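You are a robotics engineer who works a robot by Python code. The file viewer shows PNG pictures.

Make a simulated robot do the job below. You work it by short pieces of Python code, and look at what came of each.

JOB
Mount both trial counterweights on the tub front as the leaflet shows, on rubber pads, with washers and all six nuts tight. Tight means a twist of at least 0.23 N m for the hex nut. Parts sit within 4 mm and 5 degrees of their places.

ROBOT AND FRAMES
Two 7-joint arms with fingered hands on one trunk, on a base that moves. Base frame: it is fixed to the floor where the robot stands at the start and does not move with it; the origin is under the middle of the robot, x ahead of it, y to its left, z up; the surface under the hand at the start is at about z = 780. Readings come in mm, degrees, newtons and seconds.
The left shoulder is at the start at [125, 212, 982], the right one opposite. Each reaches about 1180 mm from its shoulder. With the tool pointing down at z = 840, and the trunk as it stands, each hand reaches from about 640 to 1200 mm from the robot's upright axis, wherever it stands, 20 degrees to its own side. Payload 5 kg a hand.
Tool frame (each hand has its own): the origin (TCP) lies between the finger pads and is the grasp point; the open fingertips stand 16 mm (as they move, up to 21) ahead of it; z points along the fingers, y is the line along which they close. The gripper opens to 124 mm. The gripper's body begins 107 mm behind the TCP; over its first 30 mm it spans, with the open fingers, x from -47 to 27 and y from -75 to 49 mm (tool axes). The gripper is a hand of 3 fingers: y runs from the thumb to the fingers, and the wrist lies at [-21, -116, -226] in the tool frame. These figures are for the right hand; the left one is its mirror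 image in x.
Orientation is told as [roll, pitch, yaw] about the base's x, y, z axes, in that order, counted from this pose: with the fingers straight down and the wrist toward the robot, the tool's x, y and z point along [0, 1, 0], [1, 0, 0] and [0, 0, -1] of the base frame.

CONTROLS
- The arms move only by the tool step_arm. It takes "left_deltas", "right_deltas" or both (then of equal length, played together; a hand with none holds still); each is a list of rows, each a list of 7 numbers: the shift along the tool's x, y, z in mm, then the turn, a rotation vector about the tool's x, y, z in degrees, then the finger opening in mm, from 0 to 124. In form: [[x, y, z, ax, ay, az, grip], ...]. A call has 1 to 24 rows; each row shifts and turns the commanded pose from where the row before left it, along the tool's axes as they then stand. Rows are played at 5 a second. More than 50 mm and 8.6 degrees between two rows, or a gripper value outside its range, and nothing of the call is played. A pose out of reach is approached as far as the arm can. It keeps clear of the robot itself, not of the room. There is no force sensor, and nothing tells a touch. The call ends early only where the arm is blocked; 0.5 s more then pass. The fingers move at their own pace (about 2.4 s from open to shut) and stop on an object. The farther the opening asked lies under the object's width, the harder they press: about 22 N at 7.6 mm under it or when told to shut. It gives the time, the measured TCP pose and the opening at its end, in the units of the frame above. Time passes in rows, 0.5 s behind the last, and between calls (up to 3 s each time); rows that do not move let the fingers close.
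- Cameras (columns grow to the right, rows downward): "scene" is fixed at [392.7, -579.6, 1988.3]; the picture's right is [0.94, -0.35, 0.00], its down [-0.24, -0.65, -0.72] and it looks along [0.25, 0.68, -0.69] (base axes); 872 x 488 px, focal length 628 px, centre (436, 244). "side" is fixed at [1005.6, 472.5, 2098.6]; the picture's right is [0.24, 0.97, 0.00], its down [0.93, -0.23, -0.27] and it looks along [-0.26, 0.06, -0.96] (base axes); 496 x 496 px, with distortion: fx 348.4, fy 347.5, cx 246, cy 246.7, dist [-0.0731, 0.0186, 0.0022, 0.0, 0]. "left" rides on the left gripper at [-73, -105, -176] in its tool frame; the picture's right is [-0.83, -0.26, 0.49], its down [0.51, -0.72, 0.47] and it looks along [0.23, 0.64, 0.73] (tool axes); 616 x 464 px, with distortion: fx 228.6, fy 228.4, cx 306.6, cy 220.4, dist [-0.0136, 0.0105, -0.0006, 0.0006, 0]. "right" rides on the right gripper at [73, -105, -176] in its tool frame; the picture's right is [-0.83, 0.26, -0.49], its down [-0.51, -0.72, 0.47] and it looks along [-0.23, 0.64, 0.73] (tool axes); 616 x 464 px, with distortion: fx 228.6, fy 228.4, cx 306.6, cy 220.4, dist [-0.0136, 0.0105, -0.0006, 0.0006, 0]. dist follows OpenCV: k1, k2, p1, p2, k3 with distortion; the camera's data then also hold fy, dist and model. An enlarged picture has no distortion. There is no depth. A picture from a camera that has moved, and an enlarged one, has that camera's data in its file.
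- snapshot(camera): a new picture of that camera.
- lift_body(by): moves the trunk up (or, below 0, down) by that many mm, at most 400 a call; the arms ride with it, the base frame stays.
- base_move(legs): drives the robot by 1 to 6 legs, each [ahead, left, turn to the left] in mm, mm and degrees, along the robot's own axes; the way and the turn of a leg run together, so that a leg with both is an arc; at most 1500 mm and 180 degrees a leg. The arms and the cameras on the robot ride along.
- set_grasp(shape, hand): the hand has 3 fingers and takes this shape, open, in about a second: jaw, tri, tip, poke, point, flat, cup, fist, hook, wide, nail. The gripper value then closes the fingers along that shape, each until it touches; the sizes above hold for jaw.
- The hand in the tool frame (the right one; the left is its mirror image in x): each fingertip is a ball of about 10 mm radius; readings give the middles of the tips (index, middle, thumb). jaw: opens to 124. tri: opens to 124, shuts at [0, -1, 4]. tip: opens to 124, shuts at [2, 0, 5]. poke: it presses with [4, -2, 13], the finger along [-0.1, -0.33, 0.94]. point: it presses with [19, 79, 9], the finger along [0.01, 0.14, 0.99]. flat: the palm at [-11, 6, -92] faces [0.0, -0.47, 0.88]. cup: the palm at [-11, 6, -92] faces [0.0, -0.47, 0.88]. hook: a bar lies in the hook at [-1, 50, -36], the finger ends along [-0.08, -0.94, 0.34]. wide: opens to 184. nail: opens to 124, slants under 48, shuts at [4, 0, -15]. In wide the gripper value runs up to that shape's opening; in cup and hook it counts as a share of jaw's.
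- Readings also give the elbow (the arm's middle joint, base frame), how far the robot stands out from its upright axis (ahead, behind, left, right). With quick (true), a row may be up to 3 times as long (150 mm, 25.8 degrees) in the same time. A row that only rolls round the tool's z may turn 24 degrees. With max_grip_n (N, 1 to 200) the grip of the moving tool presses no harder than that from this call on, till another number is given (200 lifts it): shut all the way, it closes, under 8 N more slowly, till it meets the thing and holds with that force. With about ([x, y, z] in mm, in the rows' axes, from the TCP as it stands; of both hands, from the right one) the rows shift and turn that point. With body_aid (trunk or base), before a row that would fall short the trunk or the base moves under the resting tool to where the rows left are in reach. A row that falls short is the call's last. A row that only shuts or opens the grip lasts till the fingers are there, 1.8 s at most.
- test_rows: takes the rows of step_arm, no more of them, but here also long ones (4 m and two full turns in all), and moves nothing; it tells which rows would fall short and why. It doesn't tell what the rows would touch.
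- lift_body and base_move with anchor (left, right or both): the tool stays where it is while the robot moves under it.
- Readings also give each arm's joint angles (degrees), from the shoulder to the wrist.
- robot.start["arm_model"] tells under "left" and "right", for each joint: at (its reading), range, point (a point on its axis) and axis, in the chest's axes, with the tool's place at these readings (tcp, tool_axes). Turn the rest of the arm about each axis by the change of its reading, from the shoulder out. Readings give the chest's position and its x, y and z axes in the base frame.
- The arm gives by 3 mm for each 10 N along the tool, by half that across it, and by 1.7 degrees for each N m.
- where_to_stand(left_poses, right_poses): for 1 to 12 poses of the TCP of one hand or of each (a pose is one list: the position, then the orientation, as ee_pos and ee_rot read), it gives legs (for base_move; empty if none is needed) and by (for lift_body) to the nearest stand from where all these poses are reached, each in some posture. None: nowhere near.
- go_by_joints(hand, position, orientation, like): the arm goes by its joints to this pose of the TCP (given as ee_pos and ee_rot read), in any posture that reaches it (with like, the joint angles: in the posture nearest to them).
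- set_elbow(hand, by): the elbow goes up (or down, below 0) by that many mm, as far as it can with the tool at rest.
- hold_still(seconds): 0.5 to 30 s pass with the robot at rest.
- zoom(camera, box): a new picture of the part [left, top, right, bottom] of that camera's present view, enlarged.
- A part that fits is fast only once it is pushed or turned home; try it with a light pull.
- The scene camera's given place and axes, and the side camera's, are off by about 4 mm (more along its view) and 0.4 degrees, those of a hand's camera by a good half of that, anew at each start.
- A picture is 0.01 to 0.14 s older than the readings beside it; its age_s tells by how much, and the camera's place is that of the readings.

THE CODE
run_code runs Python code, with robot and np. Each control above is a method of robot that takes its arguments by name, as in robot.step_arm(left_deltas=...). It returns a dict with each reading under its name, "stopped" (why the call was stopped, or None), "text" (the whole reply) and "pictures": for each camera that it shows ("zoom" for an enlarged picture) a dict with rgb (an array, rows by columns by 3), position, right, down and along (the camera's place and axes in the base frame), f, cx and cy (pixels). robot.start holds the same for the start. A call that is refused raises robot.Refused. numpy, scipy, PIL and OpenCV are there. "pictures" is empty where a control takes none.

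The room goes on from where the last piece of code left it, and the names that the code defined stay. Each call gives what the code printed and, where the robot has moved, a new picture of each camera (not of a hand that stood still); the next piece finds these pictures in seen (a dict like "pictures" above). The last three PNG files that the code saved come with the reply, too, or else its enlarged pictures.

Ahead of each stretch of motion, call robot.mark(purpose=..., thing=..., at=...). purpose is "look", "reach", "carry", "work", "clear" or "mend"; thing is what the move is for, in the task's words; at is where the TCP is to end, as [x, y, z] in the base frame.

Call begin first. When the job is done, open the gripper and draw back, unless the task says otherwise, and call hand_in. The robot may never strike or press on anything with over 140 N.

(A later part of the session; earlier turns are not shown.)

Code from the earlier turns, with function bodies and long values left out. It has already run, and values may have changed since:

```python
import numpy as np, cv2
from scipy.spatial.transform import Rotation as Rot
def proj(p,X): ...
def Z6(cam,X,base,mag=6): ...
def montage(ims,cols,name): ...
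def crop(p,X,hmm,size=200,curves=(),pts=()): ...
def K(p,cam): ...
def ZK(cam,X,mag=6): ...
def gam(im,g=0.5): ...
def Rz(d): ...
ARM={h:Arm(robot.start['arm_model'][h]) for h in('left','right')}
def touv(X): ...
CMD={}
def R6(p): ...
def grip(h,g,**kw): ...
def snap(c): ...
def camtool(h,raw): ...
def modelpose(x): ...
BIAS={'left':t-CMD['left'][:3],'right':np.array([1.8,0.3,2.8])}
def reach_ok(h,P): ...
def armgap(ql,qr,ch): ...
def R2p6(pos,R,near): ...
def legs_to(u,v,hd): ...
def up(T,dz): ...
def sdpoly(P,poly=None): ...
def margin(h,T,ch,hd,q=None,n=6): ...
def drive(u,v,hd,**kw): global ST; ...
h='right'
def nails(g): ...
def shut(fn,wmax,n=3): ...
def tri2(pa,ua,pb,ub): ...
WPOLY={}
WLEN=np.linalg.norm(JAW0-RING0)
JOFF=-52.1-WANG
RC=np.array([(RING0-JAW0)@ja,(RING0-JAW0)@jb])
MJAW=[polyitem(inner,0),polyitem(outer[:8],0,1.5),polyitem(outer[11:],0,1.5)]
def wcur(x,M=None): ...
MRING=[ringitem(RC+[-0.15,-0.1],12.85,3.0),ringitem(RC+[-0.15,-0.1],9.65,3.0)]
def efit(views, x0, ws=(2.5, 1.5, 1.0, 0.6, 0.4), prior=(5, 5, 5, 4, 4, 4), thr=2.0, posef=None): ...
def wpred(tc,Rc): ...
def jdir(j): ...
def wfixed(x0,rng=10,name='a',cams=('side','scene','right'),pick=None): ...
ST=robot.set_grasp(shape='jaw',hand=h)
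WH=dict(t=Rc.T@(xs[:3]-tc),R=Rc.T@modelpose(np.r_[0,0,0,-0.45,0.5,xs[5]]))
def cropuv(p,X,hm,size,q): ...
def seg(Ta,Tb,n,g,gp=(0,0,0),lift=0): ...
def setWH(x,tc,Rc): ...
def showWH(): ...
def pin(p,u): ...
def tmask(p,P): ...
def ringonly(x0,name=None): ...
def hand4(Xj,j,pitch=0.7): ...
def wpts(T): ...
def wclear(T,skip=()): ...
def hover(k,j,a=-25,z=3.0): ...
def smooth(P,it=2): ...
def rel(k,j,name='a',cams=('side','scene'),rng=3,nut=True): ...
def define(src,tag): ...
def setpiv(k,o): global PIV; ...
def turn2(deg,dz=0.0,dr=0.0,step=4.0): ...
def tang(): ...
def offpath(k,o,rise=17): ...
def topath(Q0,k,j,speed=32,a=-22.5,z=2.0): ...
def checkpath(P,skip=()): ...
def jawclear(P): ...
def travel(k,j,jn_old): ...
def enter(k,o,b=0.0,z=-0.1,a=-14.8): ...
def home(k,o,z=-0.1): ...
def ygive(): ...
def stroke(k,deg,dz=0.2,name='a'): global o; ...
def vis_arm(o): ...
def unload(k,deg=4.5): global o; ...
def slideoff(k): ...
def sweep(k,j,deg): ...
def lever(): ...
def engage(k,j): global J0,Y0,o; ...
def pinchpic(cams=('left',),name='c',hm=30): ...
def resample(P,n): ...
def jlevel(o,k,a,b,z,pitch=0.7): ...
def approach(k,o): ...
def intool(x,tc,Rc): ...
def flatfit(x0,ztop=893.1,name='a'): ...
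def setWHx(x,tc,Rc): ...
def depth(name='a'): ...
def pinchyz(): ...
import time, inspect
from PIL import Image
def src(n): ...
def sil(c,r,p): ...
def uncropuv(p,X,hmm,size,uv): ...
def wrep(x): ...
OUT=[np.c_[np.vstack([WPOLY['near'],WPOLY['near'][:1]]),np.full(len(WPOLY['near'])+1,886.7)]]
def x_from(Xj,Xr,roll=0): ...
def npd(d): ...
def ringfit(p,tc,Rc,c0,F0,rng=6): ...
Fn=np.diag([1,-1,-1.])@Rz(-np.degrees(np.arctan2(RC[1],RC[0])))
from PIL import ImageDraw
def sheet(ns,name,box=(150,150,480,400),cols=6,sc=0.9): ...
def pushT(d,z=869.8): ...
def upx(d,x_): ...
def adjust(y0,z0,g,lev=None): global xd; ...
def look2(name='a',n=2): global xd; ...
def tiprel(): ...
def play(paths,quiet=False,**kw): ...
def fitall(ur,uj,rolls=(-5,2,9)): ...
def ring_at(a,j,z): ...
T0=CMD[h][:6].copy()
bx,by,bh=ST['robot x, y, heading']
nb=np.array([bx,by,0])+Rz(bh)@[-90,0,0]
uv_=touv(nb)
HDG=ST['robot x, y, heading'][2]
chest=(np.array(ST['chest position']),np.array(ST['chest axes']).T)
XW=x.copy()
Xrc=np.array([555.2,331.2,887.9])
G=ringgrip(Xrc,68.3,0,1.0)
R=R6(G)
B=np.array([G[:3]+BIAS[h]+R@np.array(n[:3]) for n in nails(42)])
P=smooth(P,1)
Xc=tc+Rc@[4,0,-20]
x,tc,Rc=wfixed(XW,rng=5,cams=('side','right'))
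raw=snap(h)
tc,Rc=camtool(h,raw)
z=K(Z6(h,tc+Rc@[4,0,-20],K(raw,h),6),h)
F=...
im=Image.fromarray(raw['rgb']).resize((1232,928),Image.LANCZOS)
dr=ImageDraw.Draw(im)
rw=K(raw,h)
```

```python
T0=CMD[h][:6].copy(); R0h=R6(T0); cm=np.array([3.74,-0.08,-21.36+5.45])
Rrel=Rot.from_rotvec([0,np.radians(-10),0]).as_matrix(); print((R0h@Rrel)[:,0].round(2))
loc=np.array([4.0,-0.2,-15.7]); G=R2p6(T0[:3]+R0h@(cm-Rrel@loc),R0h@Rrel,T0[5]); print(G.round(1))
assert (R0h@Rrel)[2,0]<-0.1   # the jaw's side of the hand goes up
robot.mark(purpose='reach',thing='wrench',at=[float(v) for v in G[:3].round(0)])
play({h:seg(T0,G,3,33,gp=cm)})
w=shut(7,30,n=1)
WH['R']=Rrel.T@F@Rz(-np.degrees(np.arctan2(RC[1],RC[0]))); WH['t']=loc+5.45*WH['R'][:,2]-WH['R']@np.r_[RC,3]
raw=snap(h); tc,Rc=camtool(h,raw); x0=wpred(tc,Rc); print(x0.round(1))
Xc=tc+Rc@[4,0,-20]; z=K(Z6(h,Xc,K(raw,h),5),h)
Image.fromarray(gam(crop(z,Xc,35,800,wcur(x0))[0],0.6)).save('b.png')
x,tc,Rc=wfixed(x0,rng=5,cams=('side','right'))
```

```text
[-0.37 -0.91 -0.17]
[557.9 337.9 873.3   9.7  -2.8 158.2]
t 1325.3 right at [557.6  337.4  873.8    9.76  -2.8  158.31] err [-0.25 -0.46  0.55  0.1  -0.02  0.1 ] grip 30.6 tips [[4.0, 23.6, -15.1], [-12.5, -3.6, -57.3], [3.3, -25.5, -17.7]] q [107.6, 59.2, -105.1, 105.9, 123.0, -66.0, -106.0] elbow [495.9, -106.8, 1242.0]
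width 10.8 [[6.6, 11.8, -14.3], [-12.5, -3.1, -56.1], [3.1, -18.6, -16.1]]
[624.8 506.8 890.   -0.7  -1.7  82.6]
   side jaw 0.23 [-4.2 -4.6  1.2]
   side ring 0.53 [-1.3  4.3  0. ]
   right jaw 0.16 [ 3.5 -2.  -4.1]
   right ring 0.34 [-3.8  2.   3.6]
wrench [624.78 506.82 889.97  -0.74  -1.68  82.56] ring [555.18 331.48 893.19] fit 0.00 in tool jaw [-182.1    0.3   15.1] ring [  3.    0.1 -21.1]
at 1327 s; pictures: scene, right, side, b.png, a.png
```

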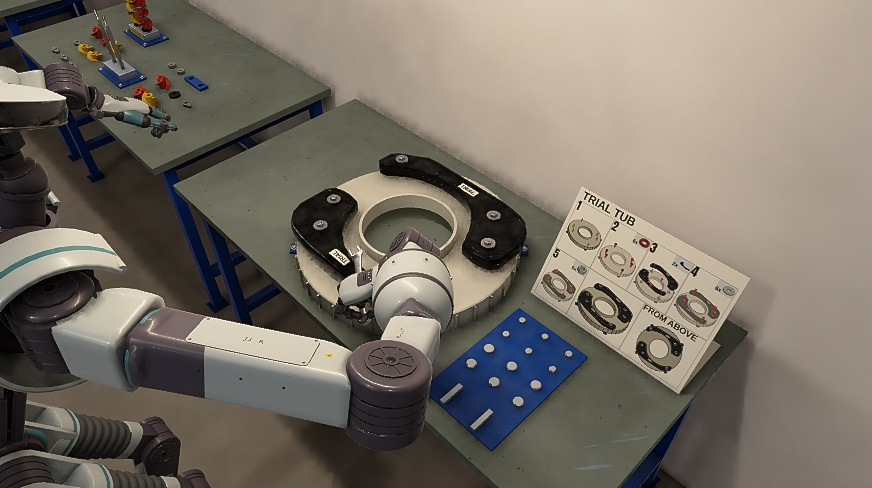

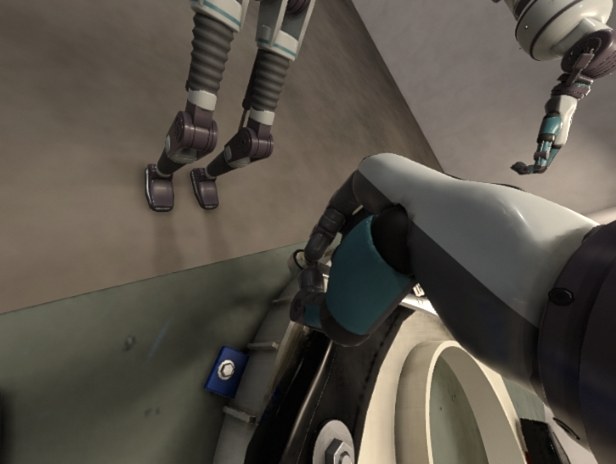

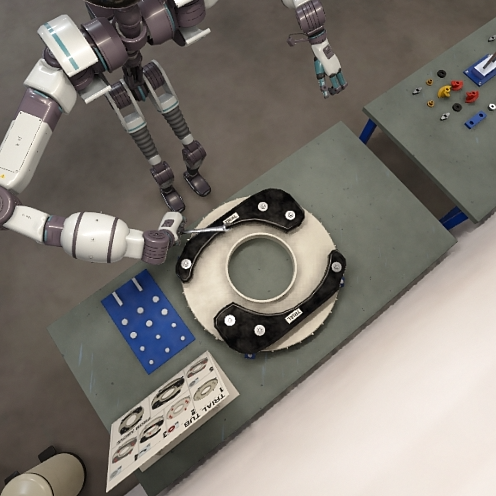

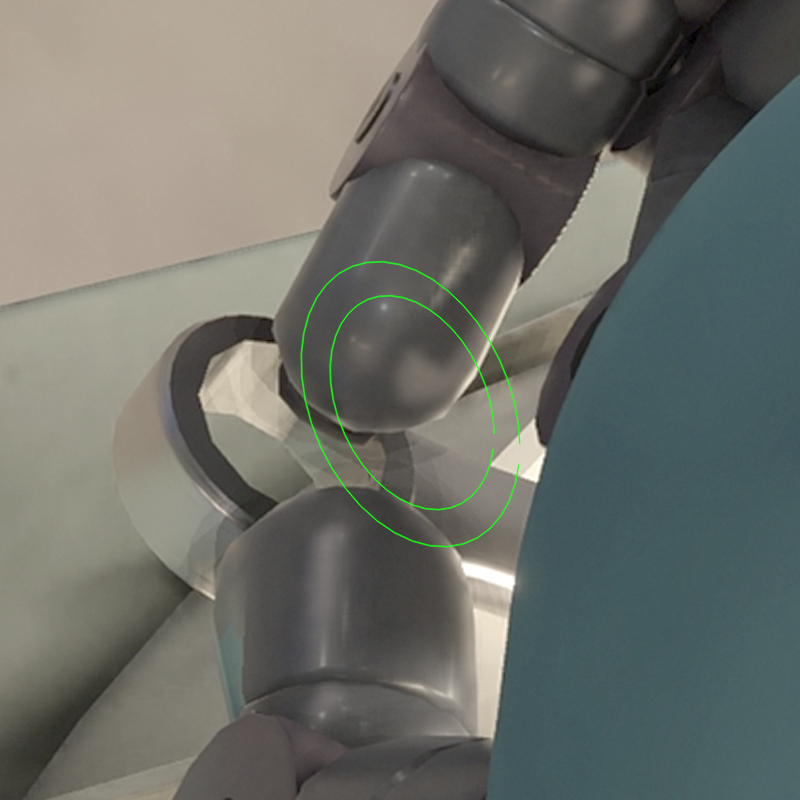

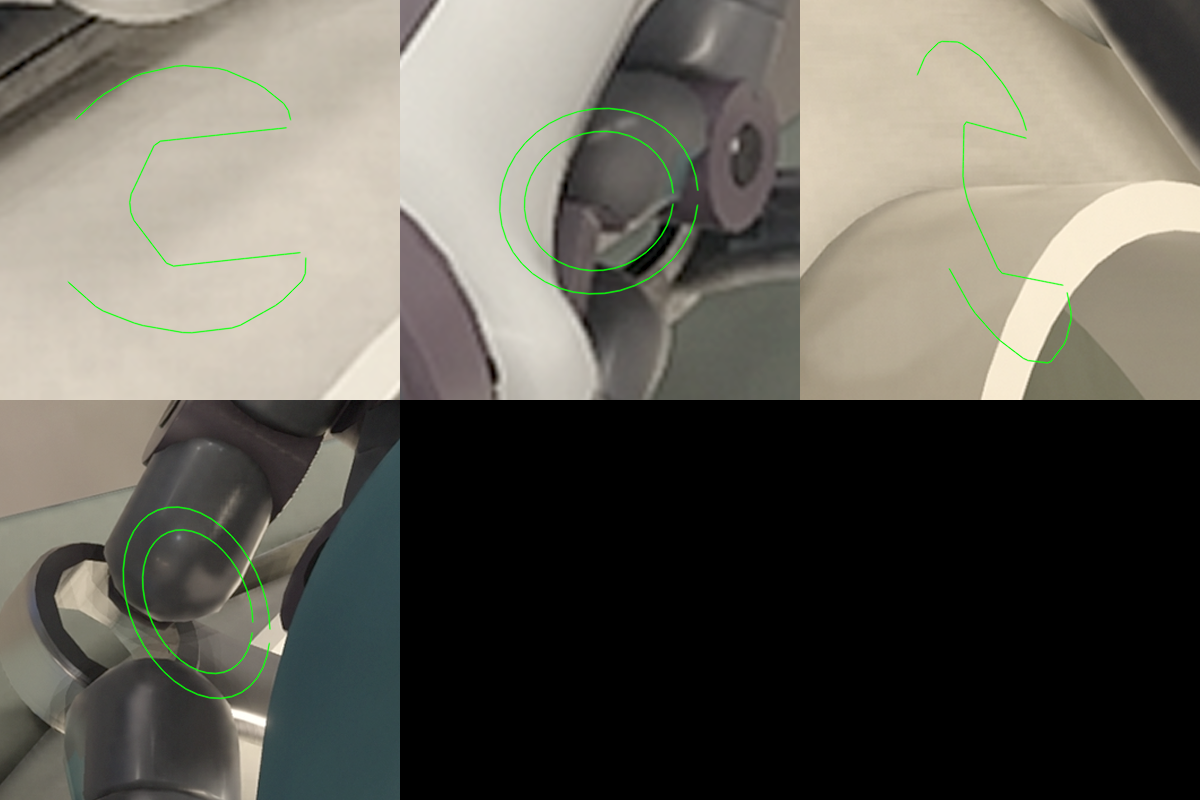

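```python
raw=snap(h); tc,Rc=camtool(h,raw); Xc=tc+Rc@[4,0,-12]
zc=ZK('scene',Xc,6); zs=ZK('side',np.r_[580,420,895.],4.5); zcj=ZK('scene',np.r_[600,510,910.],6)
tips=np.array(ST[h+'_fingertips'])
montage([gam(crop(zc,Xc,55,850,[sil(tc+Rc@tips[0],9.3,zc),sil(tc+Rc@tips[2],10.5,zc)])[0],0.55),gam(crop(zs,np.r_[580,420,895.],130,850,OUT)[0],0.6)],2,'a')
Image.fromarray(gam(crop(zcj,np.r_[600,510,910.],60,700,[])[0],0.7)).save('b.png')
zr=K(Z6(h,Xc,K(snap(h),h),6),h)
for zz in (-10,-5):
    try:
        c,F,rms,s=ringfit(zr,tc,Rc,np.array([8,-3,zz]),Rot.from_rotvec([0,0,0]).as_matrix()@Fn,rng=8); print(c.round(2),'roll %.1f droop %.1f'%(np.degrees(np.arcsin(F[1,2])),np.degrees(np.arcsin(-F[2,0]))),rms,s)
    except Exception as e: print(e)
```

```text
[ 6.44  1.96 -3.61] roll -1.2 droop -6.0 0.153429887734994 0.3932916863146755
[  9.09  -2.79 -10.38] roll 8.5 droop -3.9 0.14226755413072212 0.4075842778138898
at 1327 s; pictures: a.png, b.png
```

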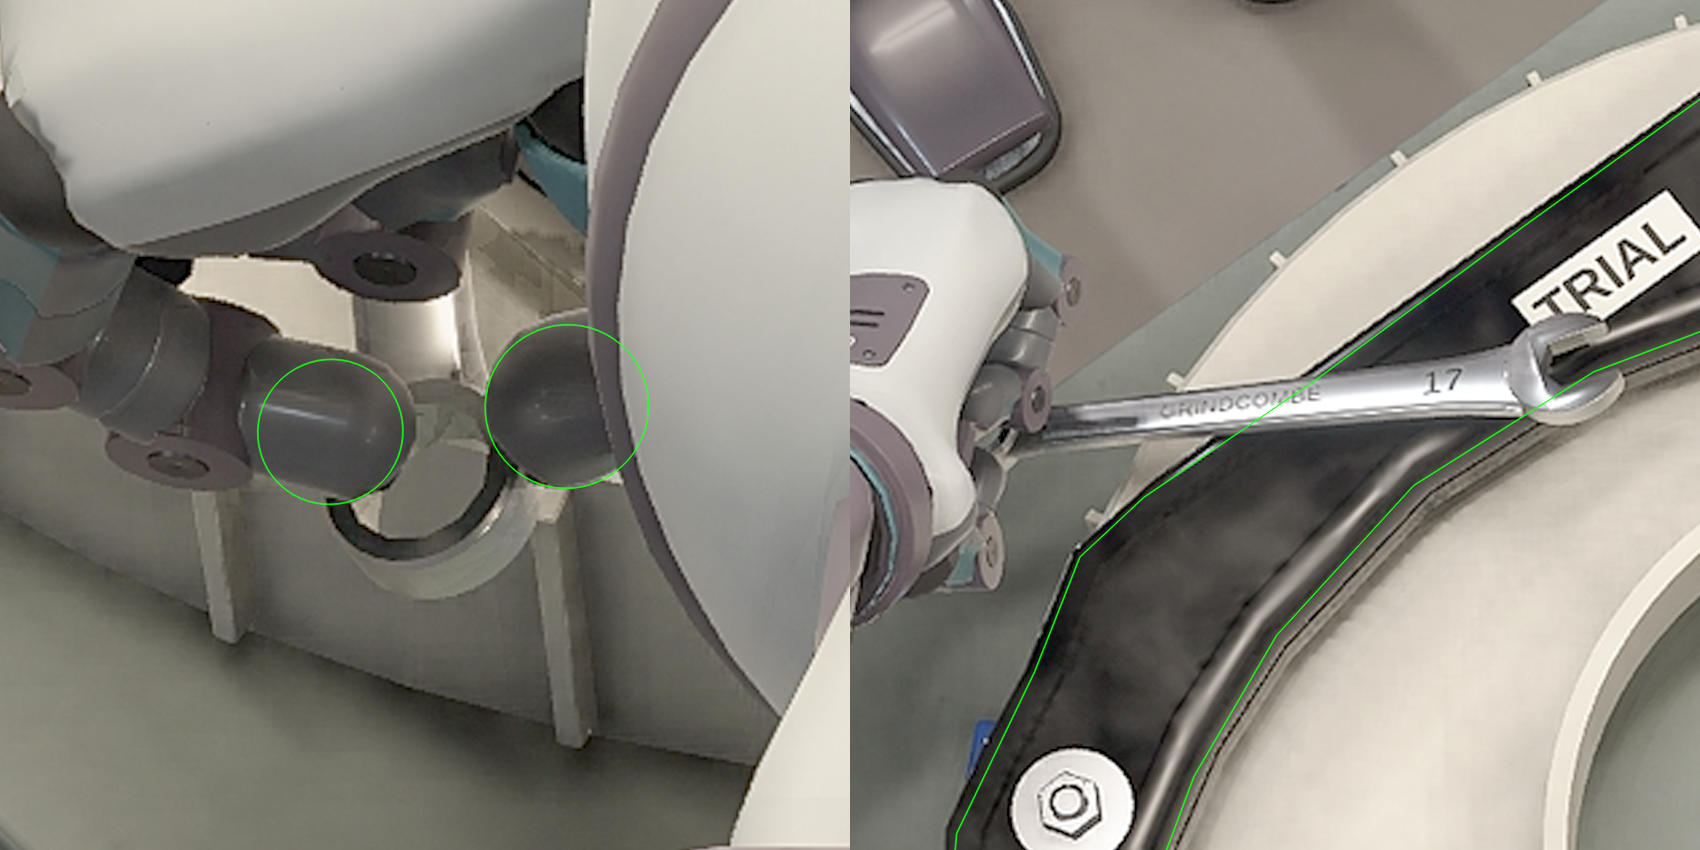

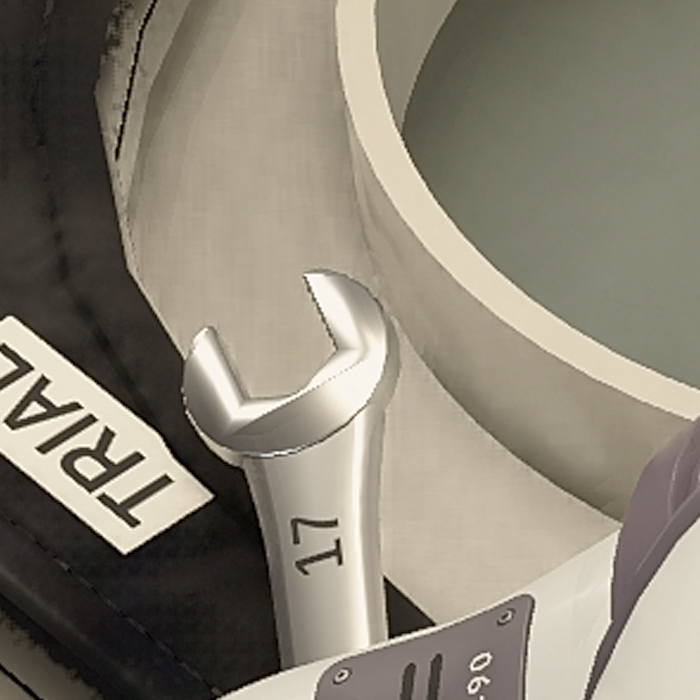

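```python
Xj,e1=tri2(zs,cropuv(zs,np.r_[580,420,895.],130,850,(1578-850,366)),zcj,cropuv(zcj,np.r_[600,510,910.],60,700,(286,362)))
Xr,e2=tri2(zc,cropuv(zc,Xc,55,850,(420,470)),zr,cropuv(zr,tc+Rc@[4,0,-20],35,800,(290,428)))
print(Xj.round(1),e1,Xr.round(1),e2,np.linalg.norm(Xj-Xr))
zsj=ZK('side',Xj,6); zcj=ZK('scene',Xj,6)
def tipmask(p,P):
    ok=np.ones(len(P),bool)
    for tp,r in ((tips[0],11),(tips[2],11.5),(tips[0]+[0,10,-8],11),(tips[2]+[2,-10,-3],11.5)):
        c=tc+Rc@tp; v=P-p['position']; v/=np.linalg.norm(v,axis=1)[:,None]; ok&=np.linalg.norm(np.cross(c-p['position'],v),axis=1)>r
    return ok
best=[]
for roll in (-25,-15,0,15,25):
    x,fr,info=efit([(zsj,MJAW,0.4,None),(zcj,MJAW,0.3,None),(zr,MRING,0.25,tipmask),(zc,MRING,0.4,tipmask)],x_from(Xj,Xr,roll),ws=(2.5,2.0,1.5,1,0.7,0.5),prior=(3,3,3,8,8,3)); best.append((fr,x)); print(roll,round(fr,2),x.round(1))
x=max(best,key=lambda b:b[0])[1]; XW=x.copy(); setWH(x,tc,Rc); wrep(x); Xr=x[:3]+modelpose(x)@np.r_[RC,3]; print('ring in tool',(Rc.T@(Xr-tc)).round(1))
for tp in (tips[0],tips[2]):
    r=modelpose(x).T@(tc+Rc@tp-Xr); rad=np.hypot(r[0],r[1]); print('radial %.1f above %.1f  to rim %.1f'%(rad,r[2],np.hypot(max(0,rad-12.85,9.65-rad),r[2])))
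montage([gam(crop(zsj,x[:3],30,440,wcur(x))[0],0.7),gam(crop(zcj,x[:3],30,440,wcur(x))[0],0.7),gam(crop(zr,Xr,25,440,wcur(x))[0],0.7),gam(crop(zc,Xr,25,440,wcur(x))[0],0.6)],4,'a')
```

```text
[588.9 513.6 908. ] 0.8108972922736435 [553.6 330.2 877.7] 0.20521509101931895 189.2210417131308
-25 0.8 [589.6 513.2 909.1   6.5 -20.1  91.5]
-15 0.78 [589.5 513.3 909.    6.7 -19.2  91.6]
0 0.74 [589.  513.5 908.5   6.8 -18.2  91.8]
15 0.69 [588.8 513.6 908.5   7.  -17.4  91.9]
25 0.64 [587.9 513.3 908.4   9.1  -6.2  92.9]
roll 18.1 pitch 10.5 axis 79.0
70 [880.1 882.  883.8] [14.8 10.3  5.7] top in tool [-61.9  13.5  -3. ]
76 [881.2 883.1 884.9] [11.6  7.   2.4] top in tool [-67.8  14.6  -3.1]
82 [882.3 884.2 886. ] [ 8.3  3.7 -0.8] top in tool [-73.7  15.7  -3.1]
88 [883.4 885.3 887.1] [ 5.1  0.5 -4.1] top in tool [-79.6  16.8  -3.2]
94 [884.5 886.4 888.2] [ 1.8 -2.8 -7.3] top in tool [-85.5  17.9  -3.2]
100 [885.6 887.5 889.3] [ -1.4  -6.  -10.6] top in tool [-91.3  19.1  -3.3]
106 [886.7 888.6 890.4] [ -4.7  -9.3 -13.8] top in tool [-97.2  20.2  -3.3]
112 [887.8 889.7 891.5] [ -8.1 -12.5 -17.1] top in tool [-103.1   21.3   -3.4]
118 [888.9 890.8 892.6] [-11.5 -15.9 -20.3] top in tool [-109.    22.4   -3.4]
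124 [890.  891.9 893.7] [-14.9 -19.4 -22.5] top in tool [-114.9   23.6   -3.5]
ring in tool [ 7.1  1.4 -5.7]
radial 7.5 above 11.2  to rim 11.4
radial 22.6 above 3.8  to rim 10.4
at 1327 s; pictures: a.png
```

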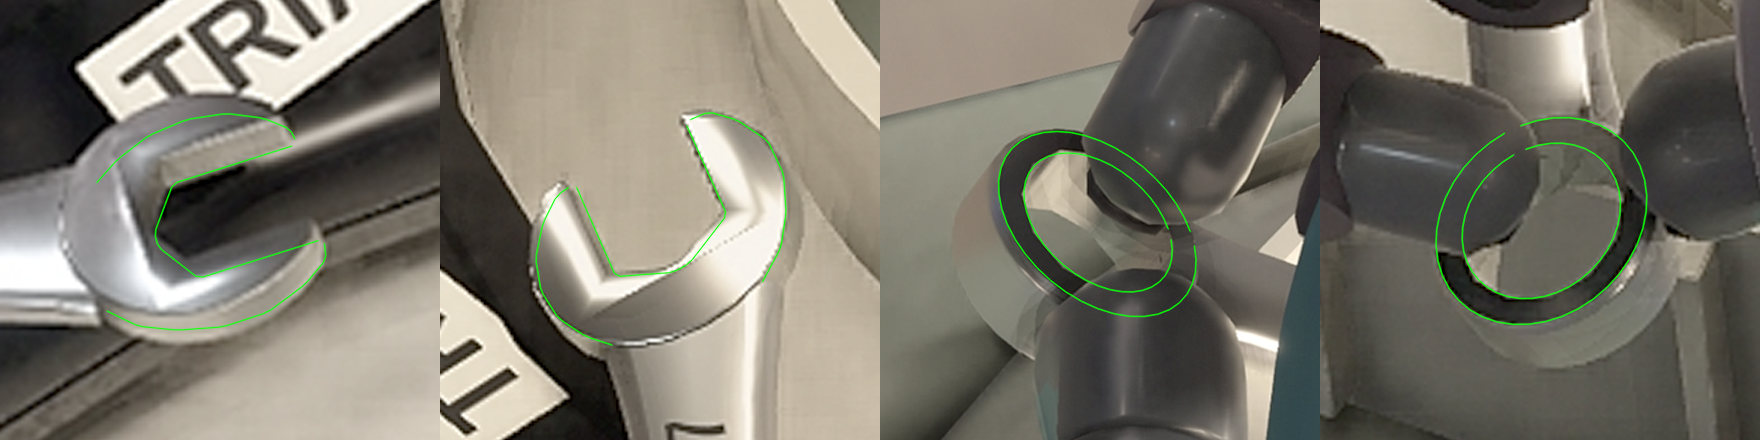

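```python
T0=CMD[h][:6].copy(); R0h=R6(T0); inw_=jdir(15)
robot.mark(purpose='mend',thing='wrench',at=[float(v) for v in up(T0,30)[:3].round(0)])
P=[]
for d,s in ((0,0),(2,0.6),(4.5,1.5),(7,2.4),(9.5,3.2),(12,4),(14.5,4.6),(17,5),(21,5),(26,5),(30,5)):
    Q=up(T0,d); Q[:3]+=inw_*s; P.append(np.r_[Q,12])
GFIX=None
P=np.array(P); P[:,6]=[0]+[14]*10
play({h:P})
x0=XW.copy(); x0[2]=891.5; x0[3:5]=0; x0[:2]=Xr[:2]+WLEN*jdir(78.5)[:2]; x0[5]=78.5+JOFF
x,tc,Rc=wfixed(x0,rng=10); wrep(x)
```

```text
t 1329.2 right at [561.8  340.5  903.9    9.76  -2.8  158.31] err [-0.88  1.35  0.65  0.1  -0.02  0.1 ] grip 12.3 tips [[5.4, 15.9, -14.4], [-12.4, -5.2, -56.5], [3.8, -17.5, -15.5]] q [110.6, 59.6, -104.8, 106.6, 124.4, -67.8, -104.6] elbow [496.5, -109.3, 1253.3]
   side jaw 0.61 [-1.9  4.2  0.8]
   side ring 0.63 [-5.2  5.7  1.3]
   scene jaw 0.31 [-7.7  5.3  3.9]
   scene ring 0.84 [-4.4  1.2  0.3]
   right jaw 0.31 [-9.4  3.1  7.5]
   right ring 0.91 [-2.7  0.7  1.6]
wrench [591.02 517.72 893.69   1.15  -0.26  91.37] ring [549.19 333.75 892.8 ] fit 0.65 in tool jaw [-171.5   38.    41.6] ring [12.1  8.6  9.5]
roll -0.0 pitch 1.2 axis 77.2
70 [885.4 885.4 885.4] [18.3 13.4  8.5] top in tool [-55.7  19.5  23.7]
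76 [885.6 885.6 885.6] [14.9 10.   5.1] top in tool [-61.5  20.4  24.6]
82 [885.7 885.7 885.7] [11.4  6.5  1.6] top in tool [-67.4  21.3  25.5]
88 [885.8 885.8 885.8] [ 7.9  3.  -1.9] top in tool [-73.2  22.3  26.5]
94 [885.9 885.9 885.9] [ 4.5 -0.4 -5.3] top in tool [-79.1  23.2  27.4]
100 [886.1 886.1 886.1] [ 1.  -3.9 -8.8] top in tool [-84.9  24.2  28.3]
106 [886.2 886.2 886.2] [ -2.5  -7.4 -12.3] top in tool [-90.8  25.1  29.2]
112 [886.3 886.3 886.3] [ -6.2 -11.  -15.7] top in tool [-96.6  26.   30.2]
118 [886.4 886.4 886.4] [ -9.8 -14.6 -19.4] top in tool [-102.5   27.    31.1]
124 [886.6 886.6 886.6] [-13.5 -18.3 -23. ] top in tool [-108.3   27.9   32. ]
at 1329 s; pictures: scene, right, side, a.png
```

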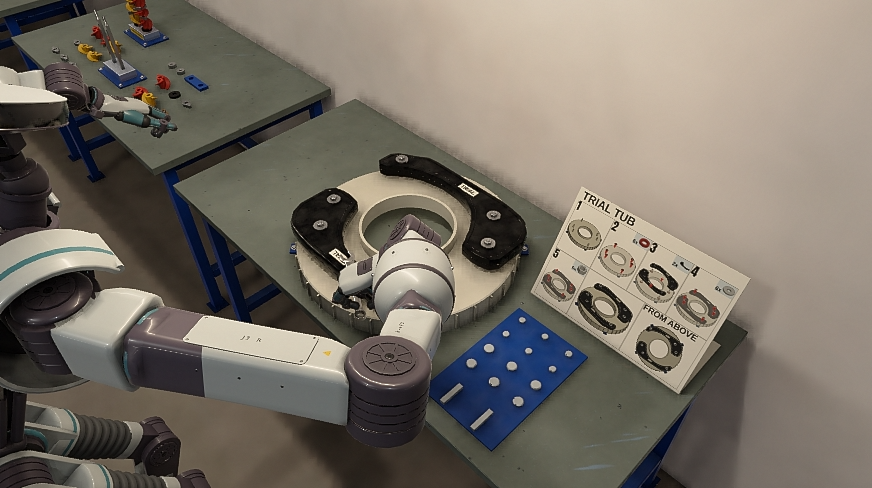

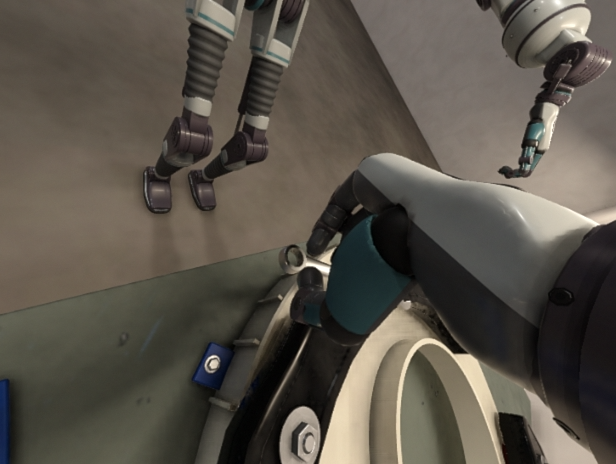

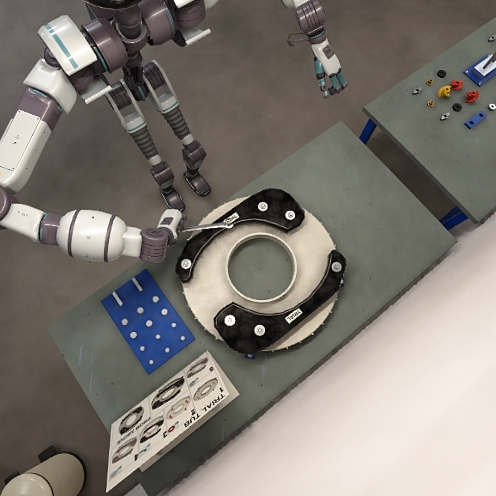

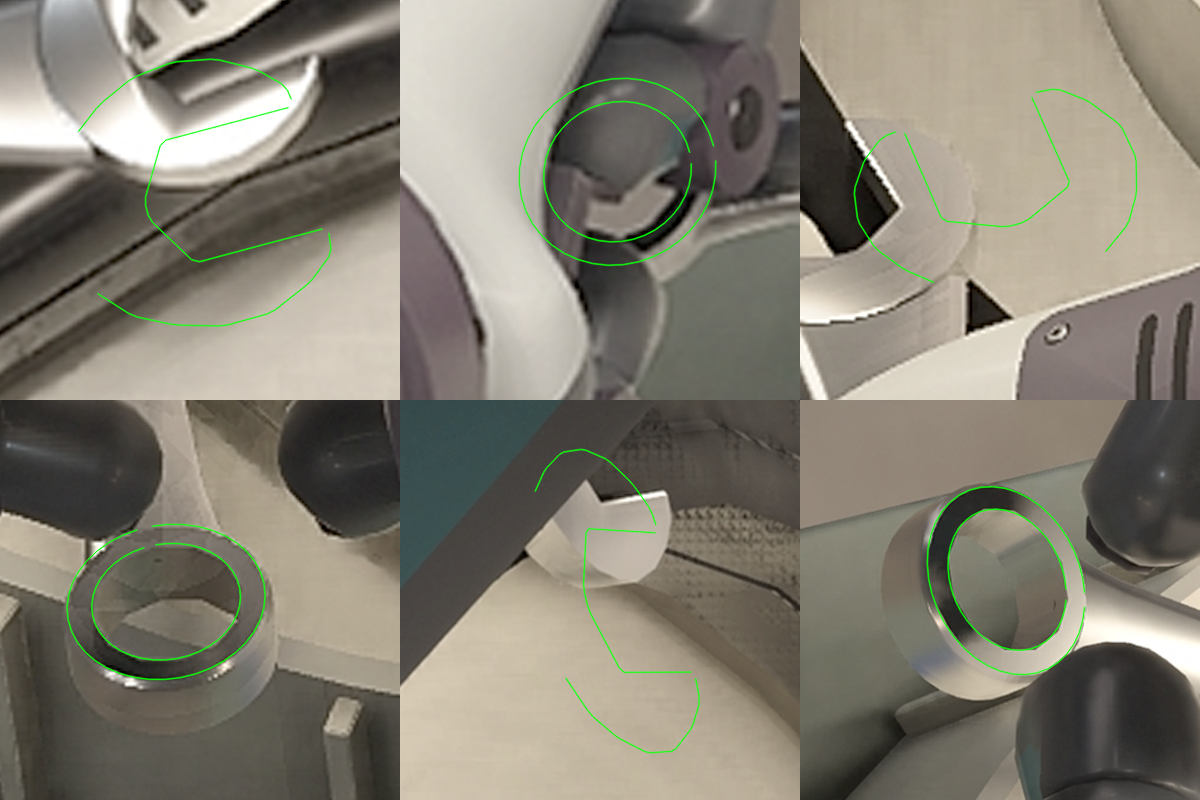

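```python
x0=x.copy(); x0[:2]=np.array([549.2,333.7])+WLEN*jdir(83.7)[:2]; x0[2]=892.5; x0[3:5]=0; x0[5]=83.7+JOFF
x,tc,Rc=wfixed(x0,rng=6); wrep(x); XW=x.copy()
zs=ZK('side',np.r_[570,420,890.],4.5); Image.fromarray(gam(crop(zs,np.r_[570,420,890.],130,900,OUT)[0],0.6)).save('b.png')
```

```text
side jaw 0.91 [-0.6 -1.4  0.2]
   side ring 0.66 [-0.7  2.4  0. ]
   scene jaw 0.73 [-1.5 -0.1 -0.4]
   scene ring 0.83 [-0.3 -1.5 -1.3]
   right jaw 0.37 [-0.1  0.5  0.9]
   right ring 0.95 [ 0.6 -1.  -1. ]
wrench [568.58 520.66 893.28   0.82  -0.56  98.29] ring [549.23 332.99 893.42] fit 0.65 in tool jaw [-165.8   59.9   41.5] ring [12.7  8.3  8.7]
roll 0.5 pitch 0.9 axis 84.1
70 [885.6 885.7 885.7] [26.1 20.8 15.6] top in tool [-53.2  27.4  23.2]
76 [885.7 885.8 885.8] [23.3 18.  12.7] top in tool [-58.9  29.   24.1]
82 [885.8 885.9 885.9] [20.4 15.2  9.9] top in tool [-64.6  30.7  25. ]
88 [885.9 886.  886. ] [17.6 12.3  7. ] top in tool [-70.3  32.3  26. ]
94 [886.  886.  886.1] [14.7  9.5  4.2] top in tool [-76.   34.   26.9]
100 [886.1 886.1 886.2] [11.8  6.6  1.3] top in tool [-81.7  35.6  27.9]
106 [886.2 886.2 886.3] [ 8.7  3.6 -1.6] top in tool [-87.4  37.3  28.8]
112 [886.3 886.3 886.4] [ 5.7  0.5 -4.7] top in tool [-93.   38.9  29.8]
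118 [886.4 886.4 886.5] [ 2.6 -2.5 -7.7] top in tool [-98.7  40.5  30.7]
124 [886.5 886.5 886.5] [ -0.4  -5.6 -10.8] top in tool [-104.4   42.2   31.7]
at 1329 s; pictures: a.png, b.png
```

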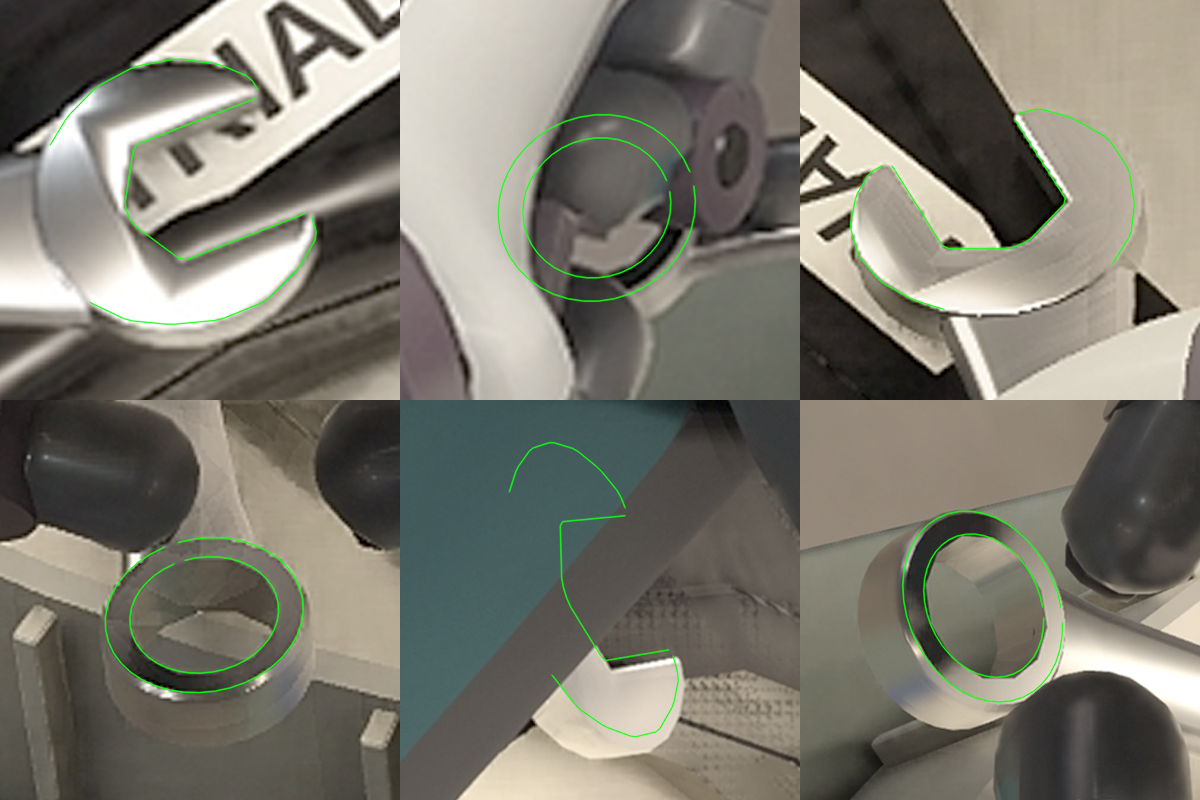

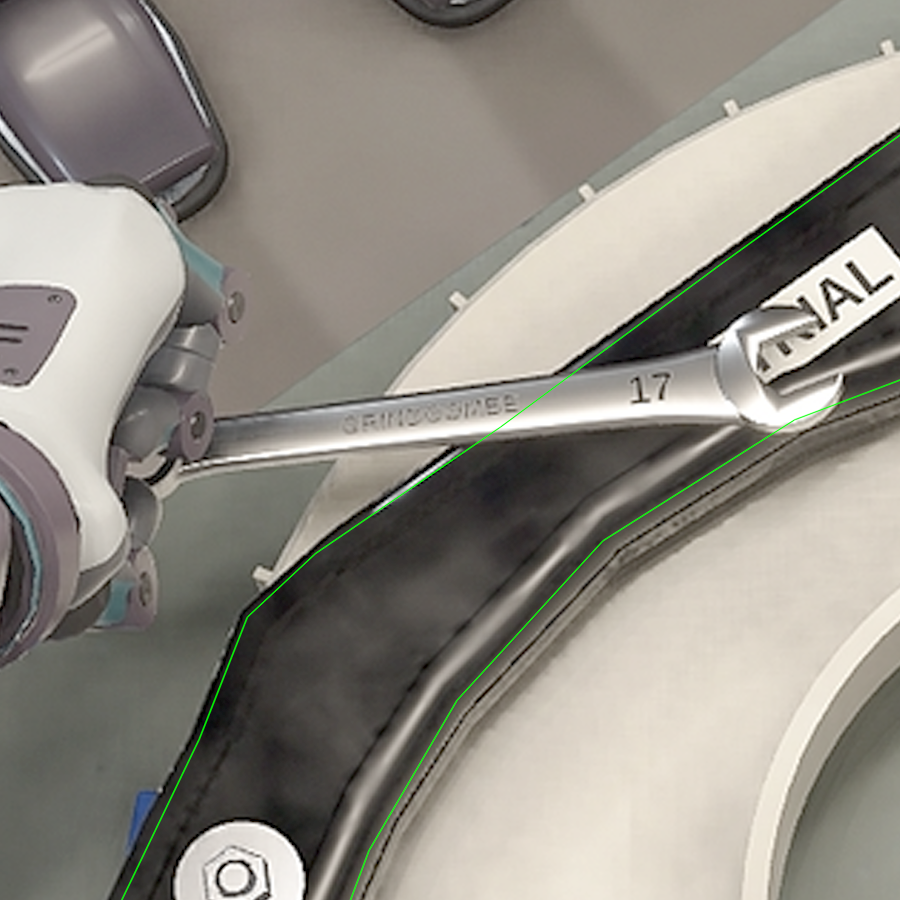

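```python
Rw=modelpose(XW); XN=XW[:3]+Rw@np.r_[RC*(1-160/WLEN),-0.4]; XN[2]=891.6; Xrc=XW[:3]+Rw@np.r_[RC,3-5.45]; print(XN.round(1),Xrc.round(1))
PK=np.array([-4,-2,13.])
def pokeT(X,yaw):
    T=np.r_[0,0,0,0,0,yaw].astype(float); T[:3]=X-R6(T)@PK-BIAS['left']; return T
TIPLOC=(2.0,0.0,1.5)
GR=ringgrip(Xrc,84.1,10,1.0,loc=TIPLOC); GR[5]%=360; mr,qr=margin(h,GR,chest,HDG); print(GR.round(1),mr,qr.round(0))
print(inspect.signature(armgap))
for yaw in (-60,-45,-30,-15,0):
    T=pokeT(XN,yaw); ml,ql=margin('left',T,chest,HDG); print(yaw,T.round(0),ml,ql.round(0),armgap(ql,qr,chest), ARM['left'].fk(ql,chest)[2][3].round(0))
```

```text
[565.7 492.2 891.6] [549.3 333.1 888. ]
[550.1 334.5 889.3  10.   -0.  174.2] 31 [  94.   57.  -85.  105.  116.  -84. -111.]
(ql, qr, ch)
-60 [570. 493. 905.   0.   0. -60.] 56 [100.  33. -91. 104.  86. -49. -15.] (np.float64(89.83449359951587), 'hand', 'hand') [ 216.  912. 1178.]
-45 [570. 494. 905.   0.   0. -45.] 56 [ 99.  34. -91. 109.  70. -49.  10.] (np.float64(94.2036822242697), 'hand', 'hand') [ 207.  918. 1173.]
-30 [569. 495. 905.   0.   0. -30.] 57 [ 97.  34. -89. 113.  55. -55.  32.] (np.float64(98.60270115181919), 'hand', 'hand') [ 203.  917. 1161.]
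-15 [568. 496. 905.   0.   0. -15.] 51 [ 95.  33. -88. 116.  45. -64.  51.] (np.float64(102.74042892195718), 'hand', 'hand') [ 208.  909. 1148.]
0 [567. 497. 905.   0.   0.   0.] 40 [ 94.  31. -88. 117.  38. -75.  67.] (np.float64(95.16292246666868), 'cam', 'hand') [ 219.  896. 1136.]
at 1329 s; pictures: none, as the robot has not moved
```

```python
TL=pokeT(XN,-25); TLh=up(TL,16)
robot.mark(purpose='mend',thing='wrench',at=[float(v) for v in TLh[:3].round(0)])
ST=robot.set_grasp(shape='poke',hand='left'); CMD['left'][6]=124; print(ST['left_fingertips'],ST['left_grip_width'])
TIPLOC=(2.0,0.0,3.5); GR=ringgrip(Xrc,84.1,10,1.0,loc=TIPLOC); GR[5]%=360; GRh=up(GR,42)
n=20
PL=seg(CMD['left'],up(TLh,14),n-2,124,lift=25); PL=np.vstack([PL,np.r_[up(TLh,4),124],np.r_[TLh,124]])
Pr=np.vstack([CMD[h],np.r_[up(CMD[h][:6],6),14],seg(up(CMD[h][:6],15),GRh,4,14,gp=(4,-2,-9))]); Pr=np.vstack([Pr]+[Pr[-1]]*(len(PL)-len(Pr)))
reach_ok('left',PL); reach_ok(h,Pr); print(PL[::4].round(0))
play({'left':PL,h:Pr})
ST=robot.set_grasp(shape='tip',hand=h); CMD[h][6]=124; print(ST[h+'_fingertips'],ST[h+'_grip_width'])
x,tc,Rc=wfixed(XW,rng=5,cams=('left','right','scene')); wrep(x)
```

```text
[[-3.1, 7.4, 6.3], [12.9, -3.8, -50.0], [-16.6, -1.2, -44.1]] 0.0
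[[ 154.  981. 1021.    0.   -0.   35.  124.]
 [ 222.  901. 1019.    0.   -0.   25.  124.]
 [ 331.  773. 1008.    0.   -0.    9.  124.]
 [ 449.  636.  979.    0.   -0.   -8.  124.]
 [ 542.  527.  946.    0.   -0.  -21.  124.]
 [ 569.  496.  921.    0.    0.  -25.  124.]]
t 1335.2 left at [568.1  496.7  921.3    0.09  -0.04 -25.1 ] err [-0.76  1.04  0.4   0.09 -0.04 -0.1 ] grip 0.0 tips [[-3.8, 2.2, 3.4], [12.7, -4.7, -56.7], [-8.5, -3.6, -49.9]] q [111.0, 33.1, -103.7, 114.2, 54.4, -48.6, 47.4] elbow [224.2, 916.6, 1251.8]
t 1335.2 right at [549.8  335.4  933.3   10.05  -0.03 174.11] err [-0.28  1.28  0.04  0.    0.   -0.07] grip 12.3 tips [[5.4, 15.9, -14.4], [-12.4, -5.2, -56.5], [3.8, -17.5, -15.5]] q [113.0, 57.4, -104.1, 106.6, 125.5, -78.6, -114.1] elbow [504.9, -92.4, 1264.7]
[[-0.5, 68.5, 3.7], [-12.4, -5.2, -56.5], [1.1, -69.3, 3.6]] 113.5
   left jaw 0.6 [-2.5 -3.  -2.2]
   left ring 0.8 [ 0.1 -0.9  0.7]
   right jaw 0.63 [ 1.1 -0.3 -0.8]
   right ring 0.73 [-0.1 -0.6 -0.3]
   scene jaw 0.45 [2.8 1.7 2.1]
   scene ring 0.77 [ 0.4 -0.5 -0.3]
wrench [569.34 519.46 893.43   0.83  -0.32  98.06] ring [549.24 331.86 893.62] fit 0.54 in tool jaw [-177.8   -1.7   71.7] ring [ 8.  -0.7 38.7]
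roll 0.2 pitch 0.9 axis 83.9
70 [885.8 885.9 885.9] [26.3 21.1 15.8] top in tool [-60.6  -1.1  53.2]
76 [885.9 886.  886. ] [23.5 18.2 12.9] top in tool [-66.5  -1.1  54.1]
82 [886.  886.  886.1] [20.6 15.3 10. ] top in tool [-72.5  -1.2  55.1]
88 [886.1 886.1 886.2] [17.7 12.4  7.2] top in tool [-78.4  -1.2  56. ]
94 [886.2 886.2 886.2] [14.8  9.6  4.3] top in tool [-84.3  -1.2  57. ]
100 [886.3 886.3 886.3] [11.9  6.7  1.4] top in tool [-90.2  -1.3  58. ]
106 [886.4 886.4 886.4] [ 8.8  3.7 -1.5] top in tool [-96.1  -1.3  58.9]
112 [886.5 886.5 886.5] [ 5.8  0.6 -4.5] top in tool [-102.1   -1.3   59.9]
118 [886.6 886.6 886.6] [ 2.7 -2.4 -7.6] top in tool [-108.    -1.4   60.8]
124 [886.6 886.7 886.7] [ -0.4  -5.5 -10.7] top in tool [-113.9   -1.4   61.8]
at 1342 s; pictures: scene, right, left, side, a.png
```

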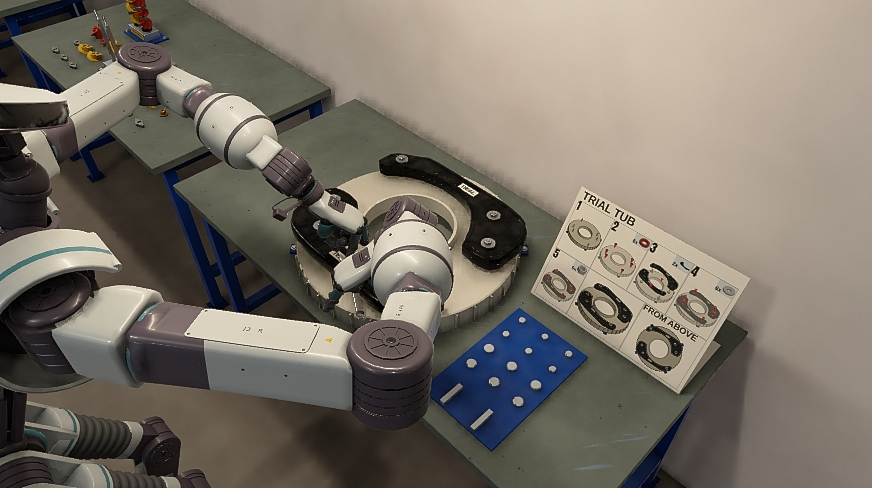

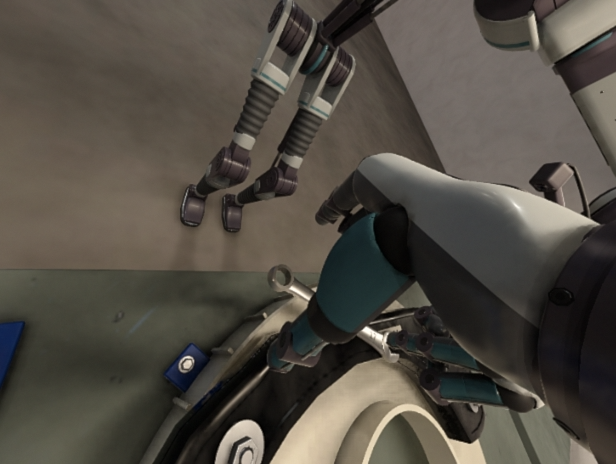

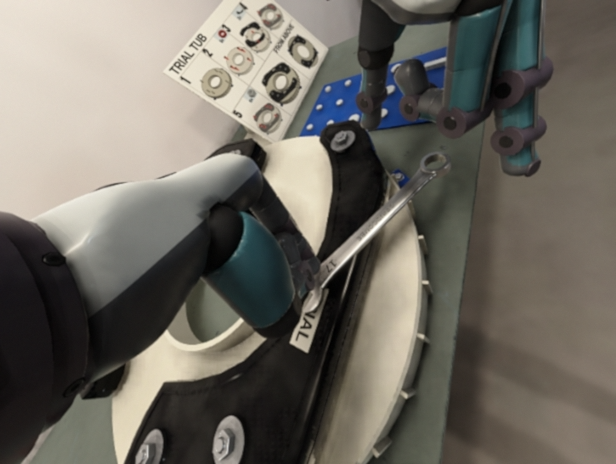

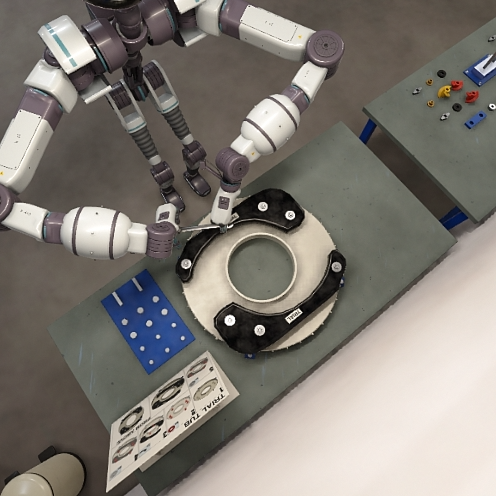

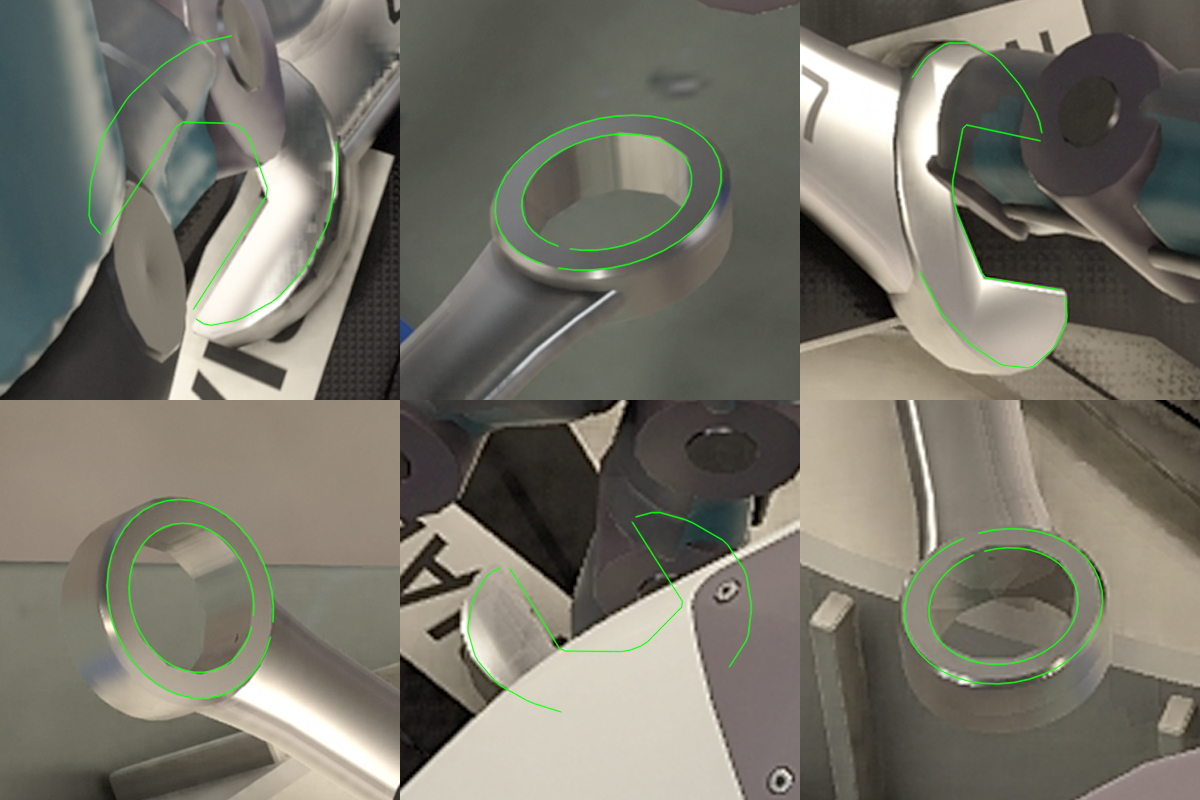

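```python
XW=x.copy(); Xrc=XW[:3]+modelpose(XW)@np.r_[RC,3-5.45]; GR=ringgrip(Xrc,84.0,10,1.5,loc=TIPLOC); GR[5]%=360
robot.mark(purpose='work',thing='wrench',at=[float(v) for v in TL[:3].round(0)])
PL=np.array([np.r_[up(TL,d),124] for d in (16,14,11,8,5.5,3.5,2,0.7,-0.4,-1.2)])
Pr=seg(CMD[h],up(GR,24),9,42,gp=TIPLOC); Pr[0,6]=124
play({'left':PL,h:Pr})
x,tc,Rc=wfixed(XW,rng=4,cams=('left','right','scene'),name=None)
tl,Rl=camtool('left',snap('left')); Xc=tl+Rl@[-4,-2,10]; z=K(Z6('left',Xc,K(snap('left'),'left'),5),'left'); z2=K(Z6(h,Xc,K(snap(h),h),6),h)
montage([gam(crop(z,Xc,35,700,[])[0],0.6),gam(crop(z2,Xc,35,700,[])[0],0.6)],2,'a')
```

```text
t 1346.3 left at [567.9  494.6  908.    -0.13  -0.27 -25.  ] err [-0.96 -1.06  4.3  -0.13 -0.27  0.  ] grip 0.0 tips [[-3.8, 2.2, 3.4], [12.7, -4.7, -56.7], [-8.5, -3.6, -49.9]] q [109.5, 33.1, -103.8, 113.8, 52.8, -48.1, 47.6] elbow [224.7, 916.4, 1240.2]
t 1346.3 right at [549.8  334.   915.4   10.2    0.47 174.17] err [-0.3   1.01 -0.06  0.1   0.02  0.04] grip 40.5 tips [[1.2, 31.3, 6.1], [-13.5, -4.1, -57.4], [-0.2, -32.0, 4.5]] q [111.1, 57.1, -104.0, 105.7, 124.9, -77.9, -115.1] elbow [506.9, -89.9, 1258.7]
   left jaw 0.4 [-3.1 -1.1 -2.3]
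   left ring 0.75 [ 2.2 -2.   2.7]
   right jaw 0.39 [-2.4  1.4  3.5]
   right ring 0.45 [ 2.4 -2.  -2.6]
   scene jaw 0.36 [4.4 2.1 2.9]
   scene ring 0.69 [ 3.7 -2.2 -1.3]
wrench [569.38 516.17 892.95   0.55   0.82  99.15] ring [552.89 328.23 894.37] fit 0.76 in tool jaw [-178.3   -1.7   54.3] ring [ 7.2 -4.4 20.1]
at 1348 s; pictures: scene, right, left, side, a.png
```

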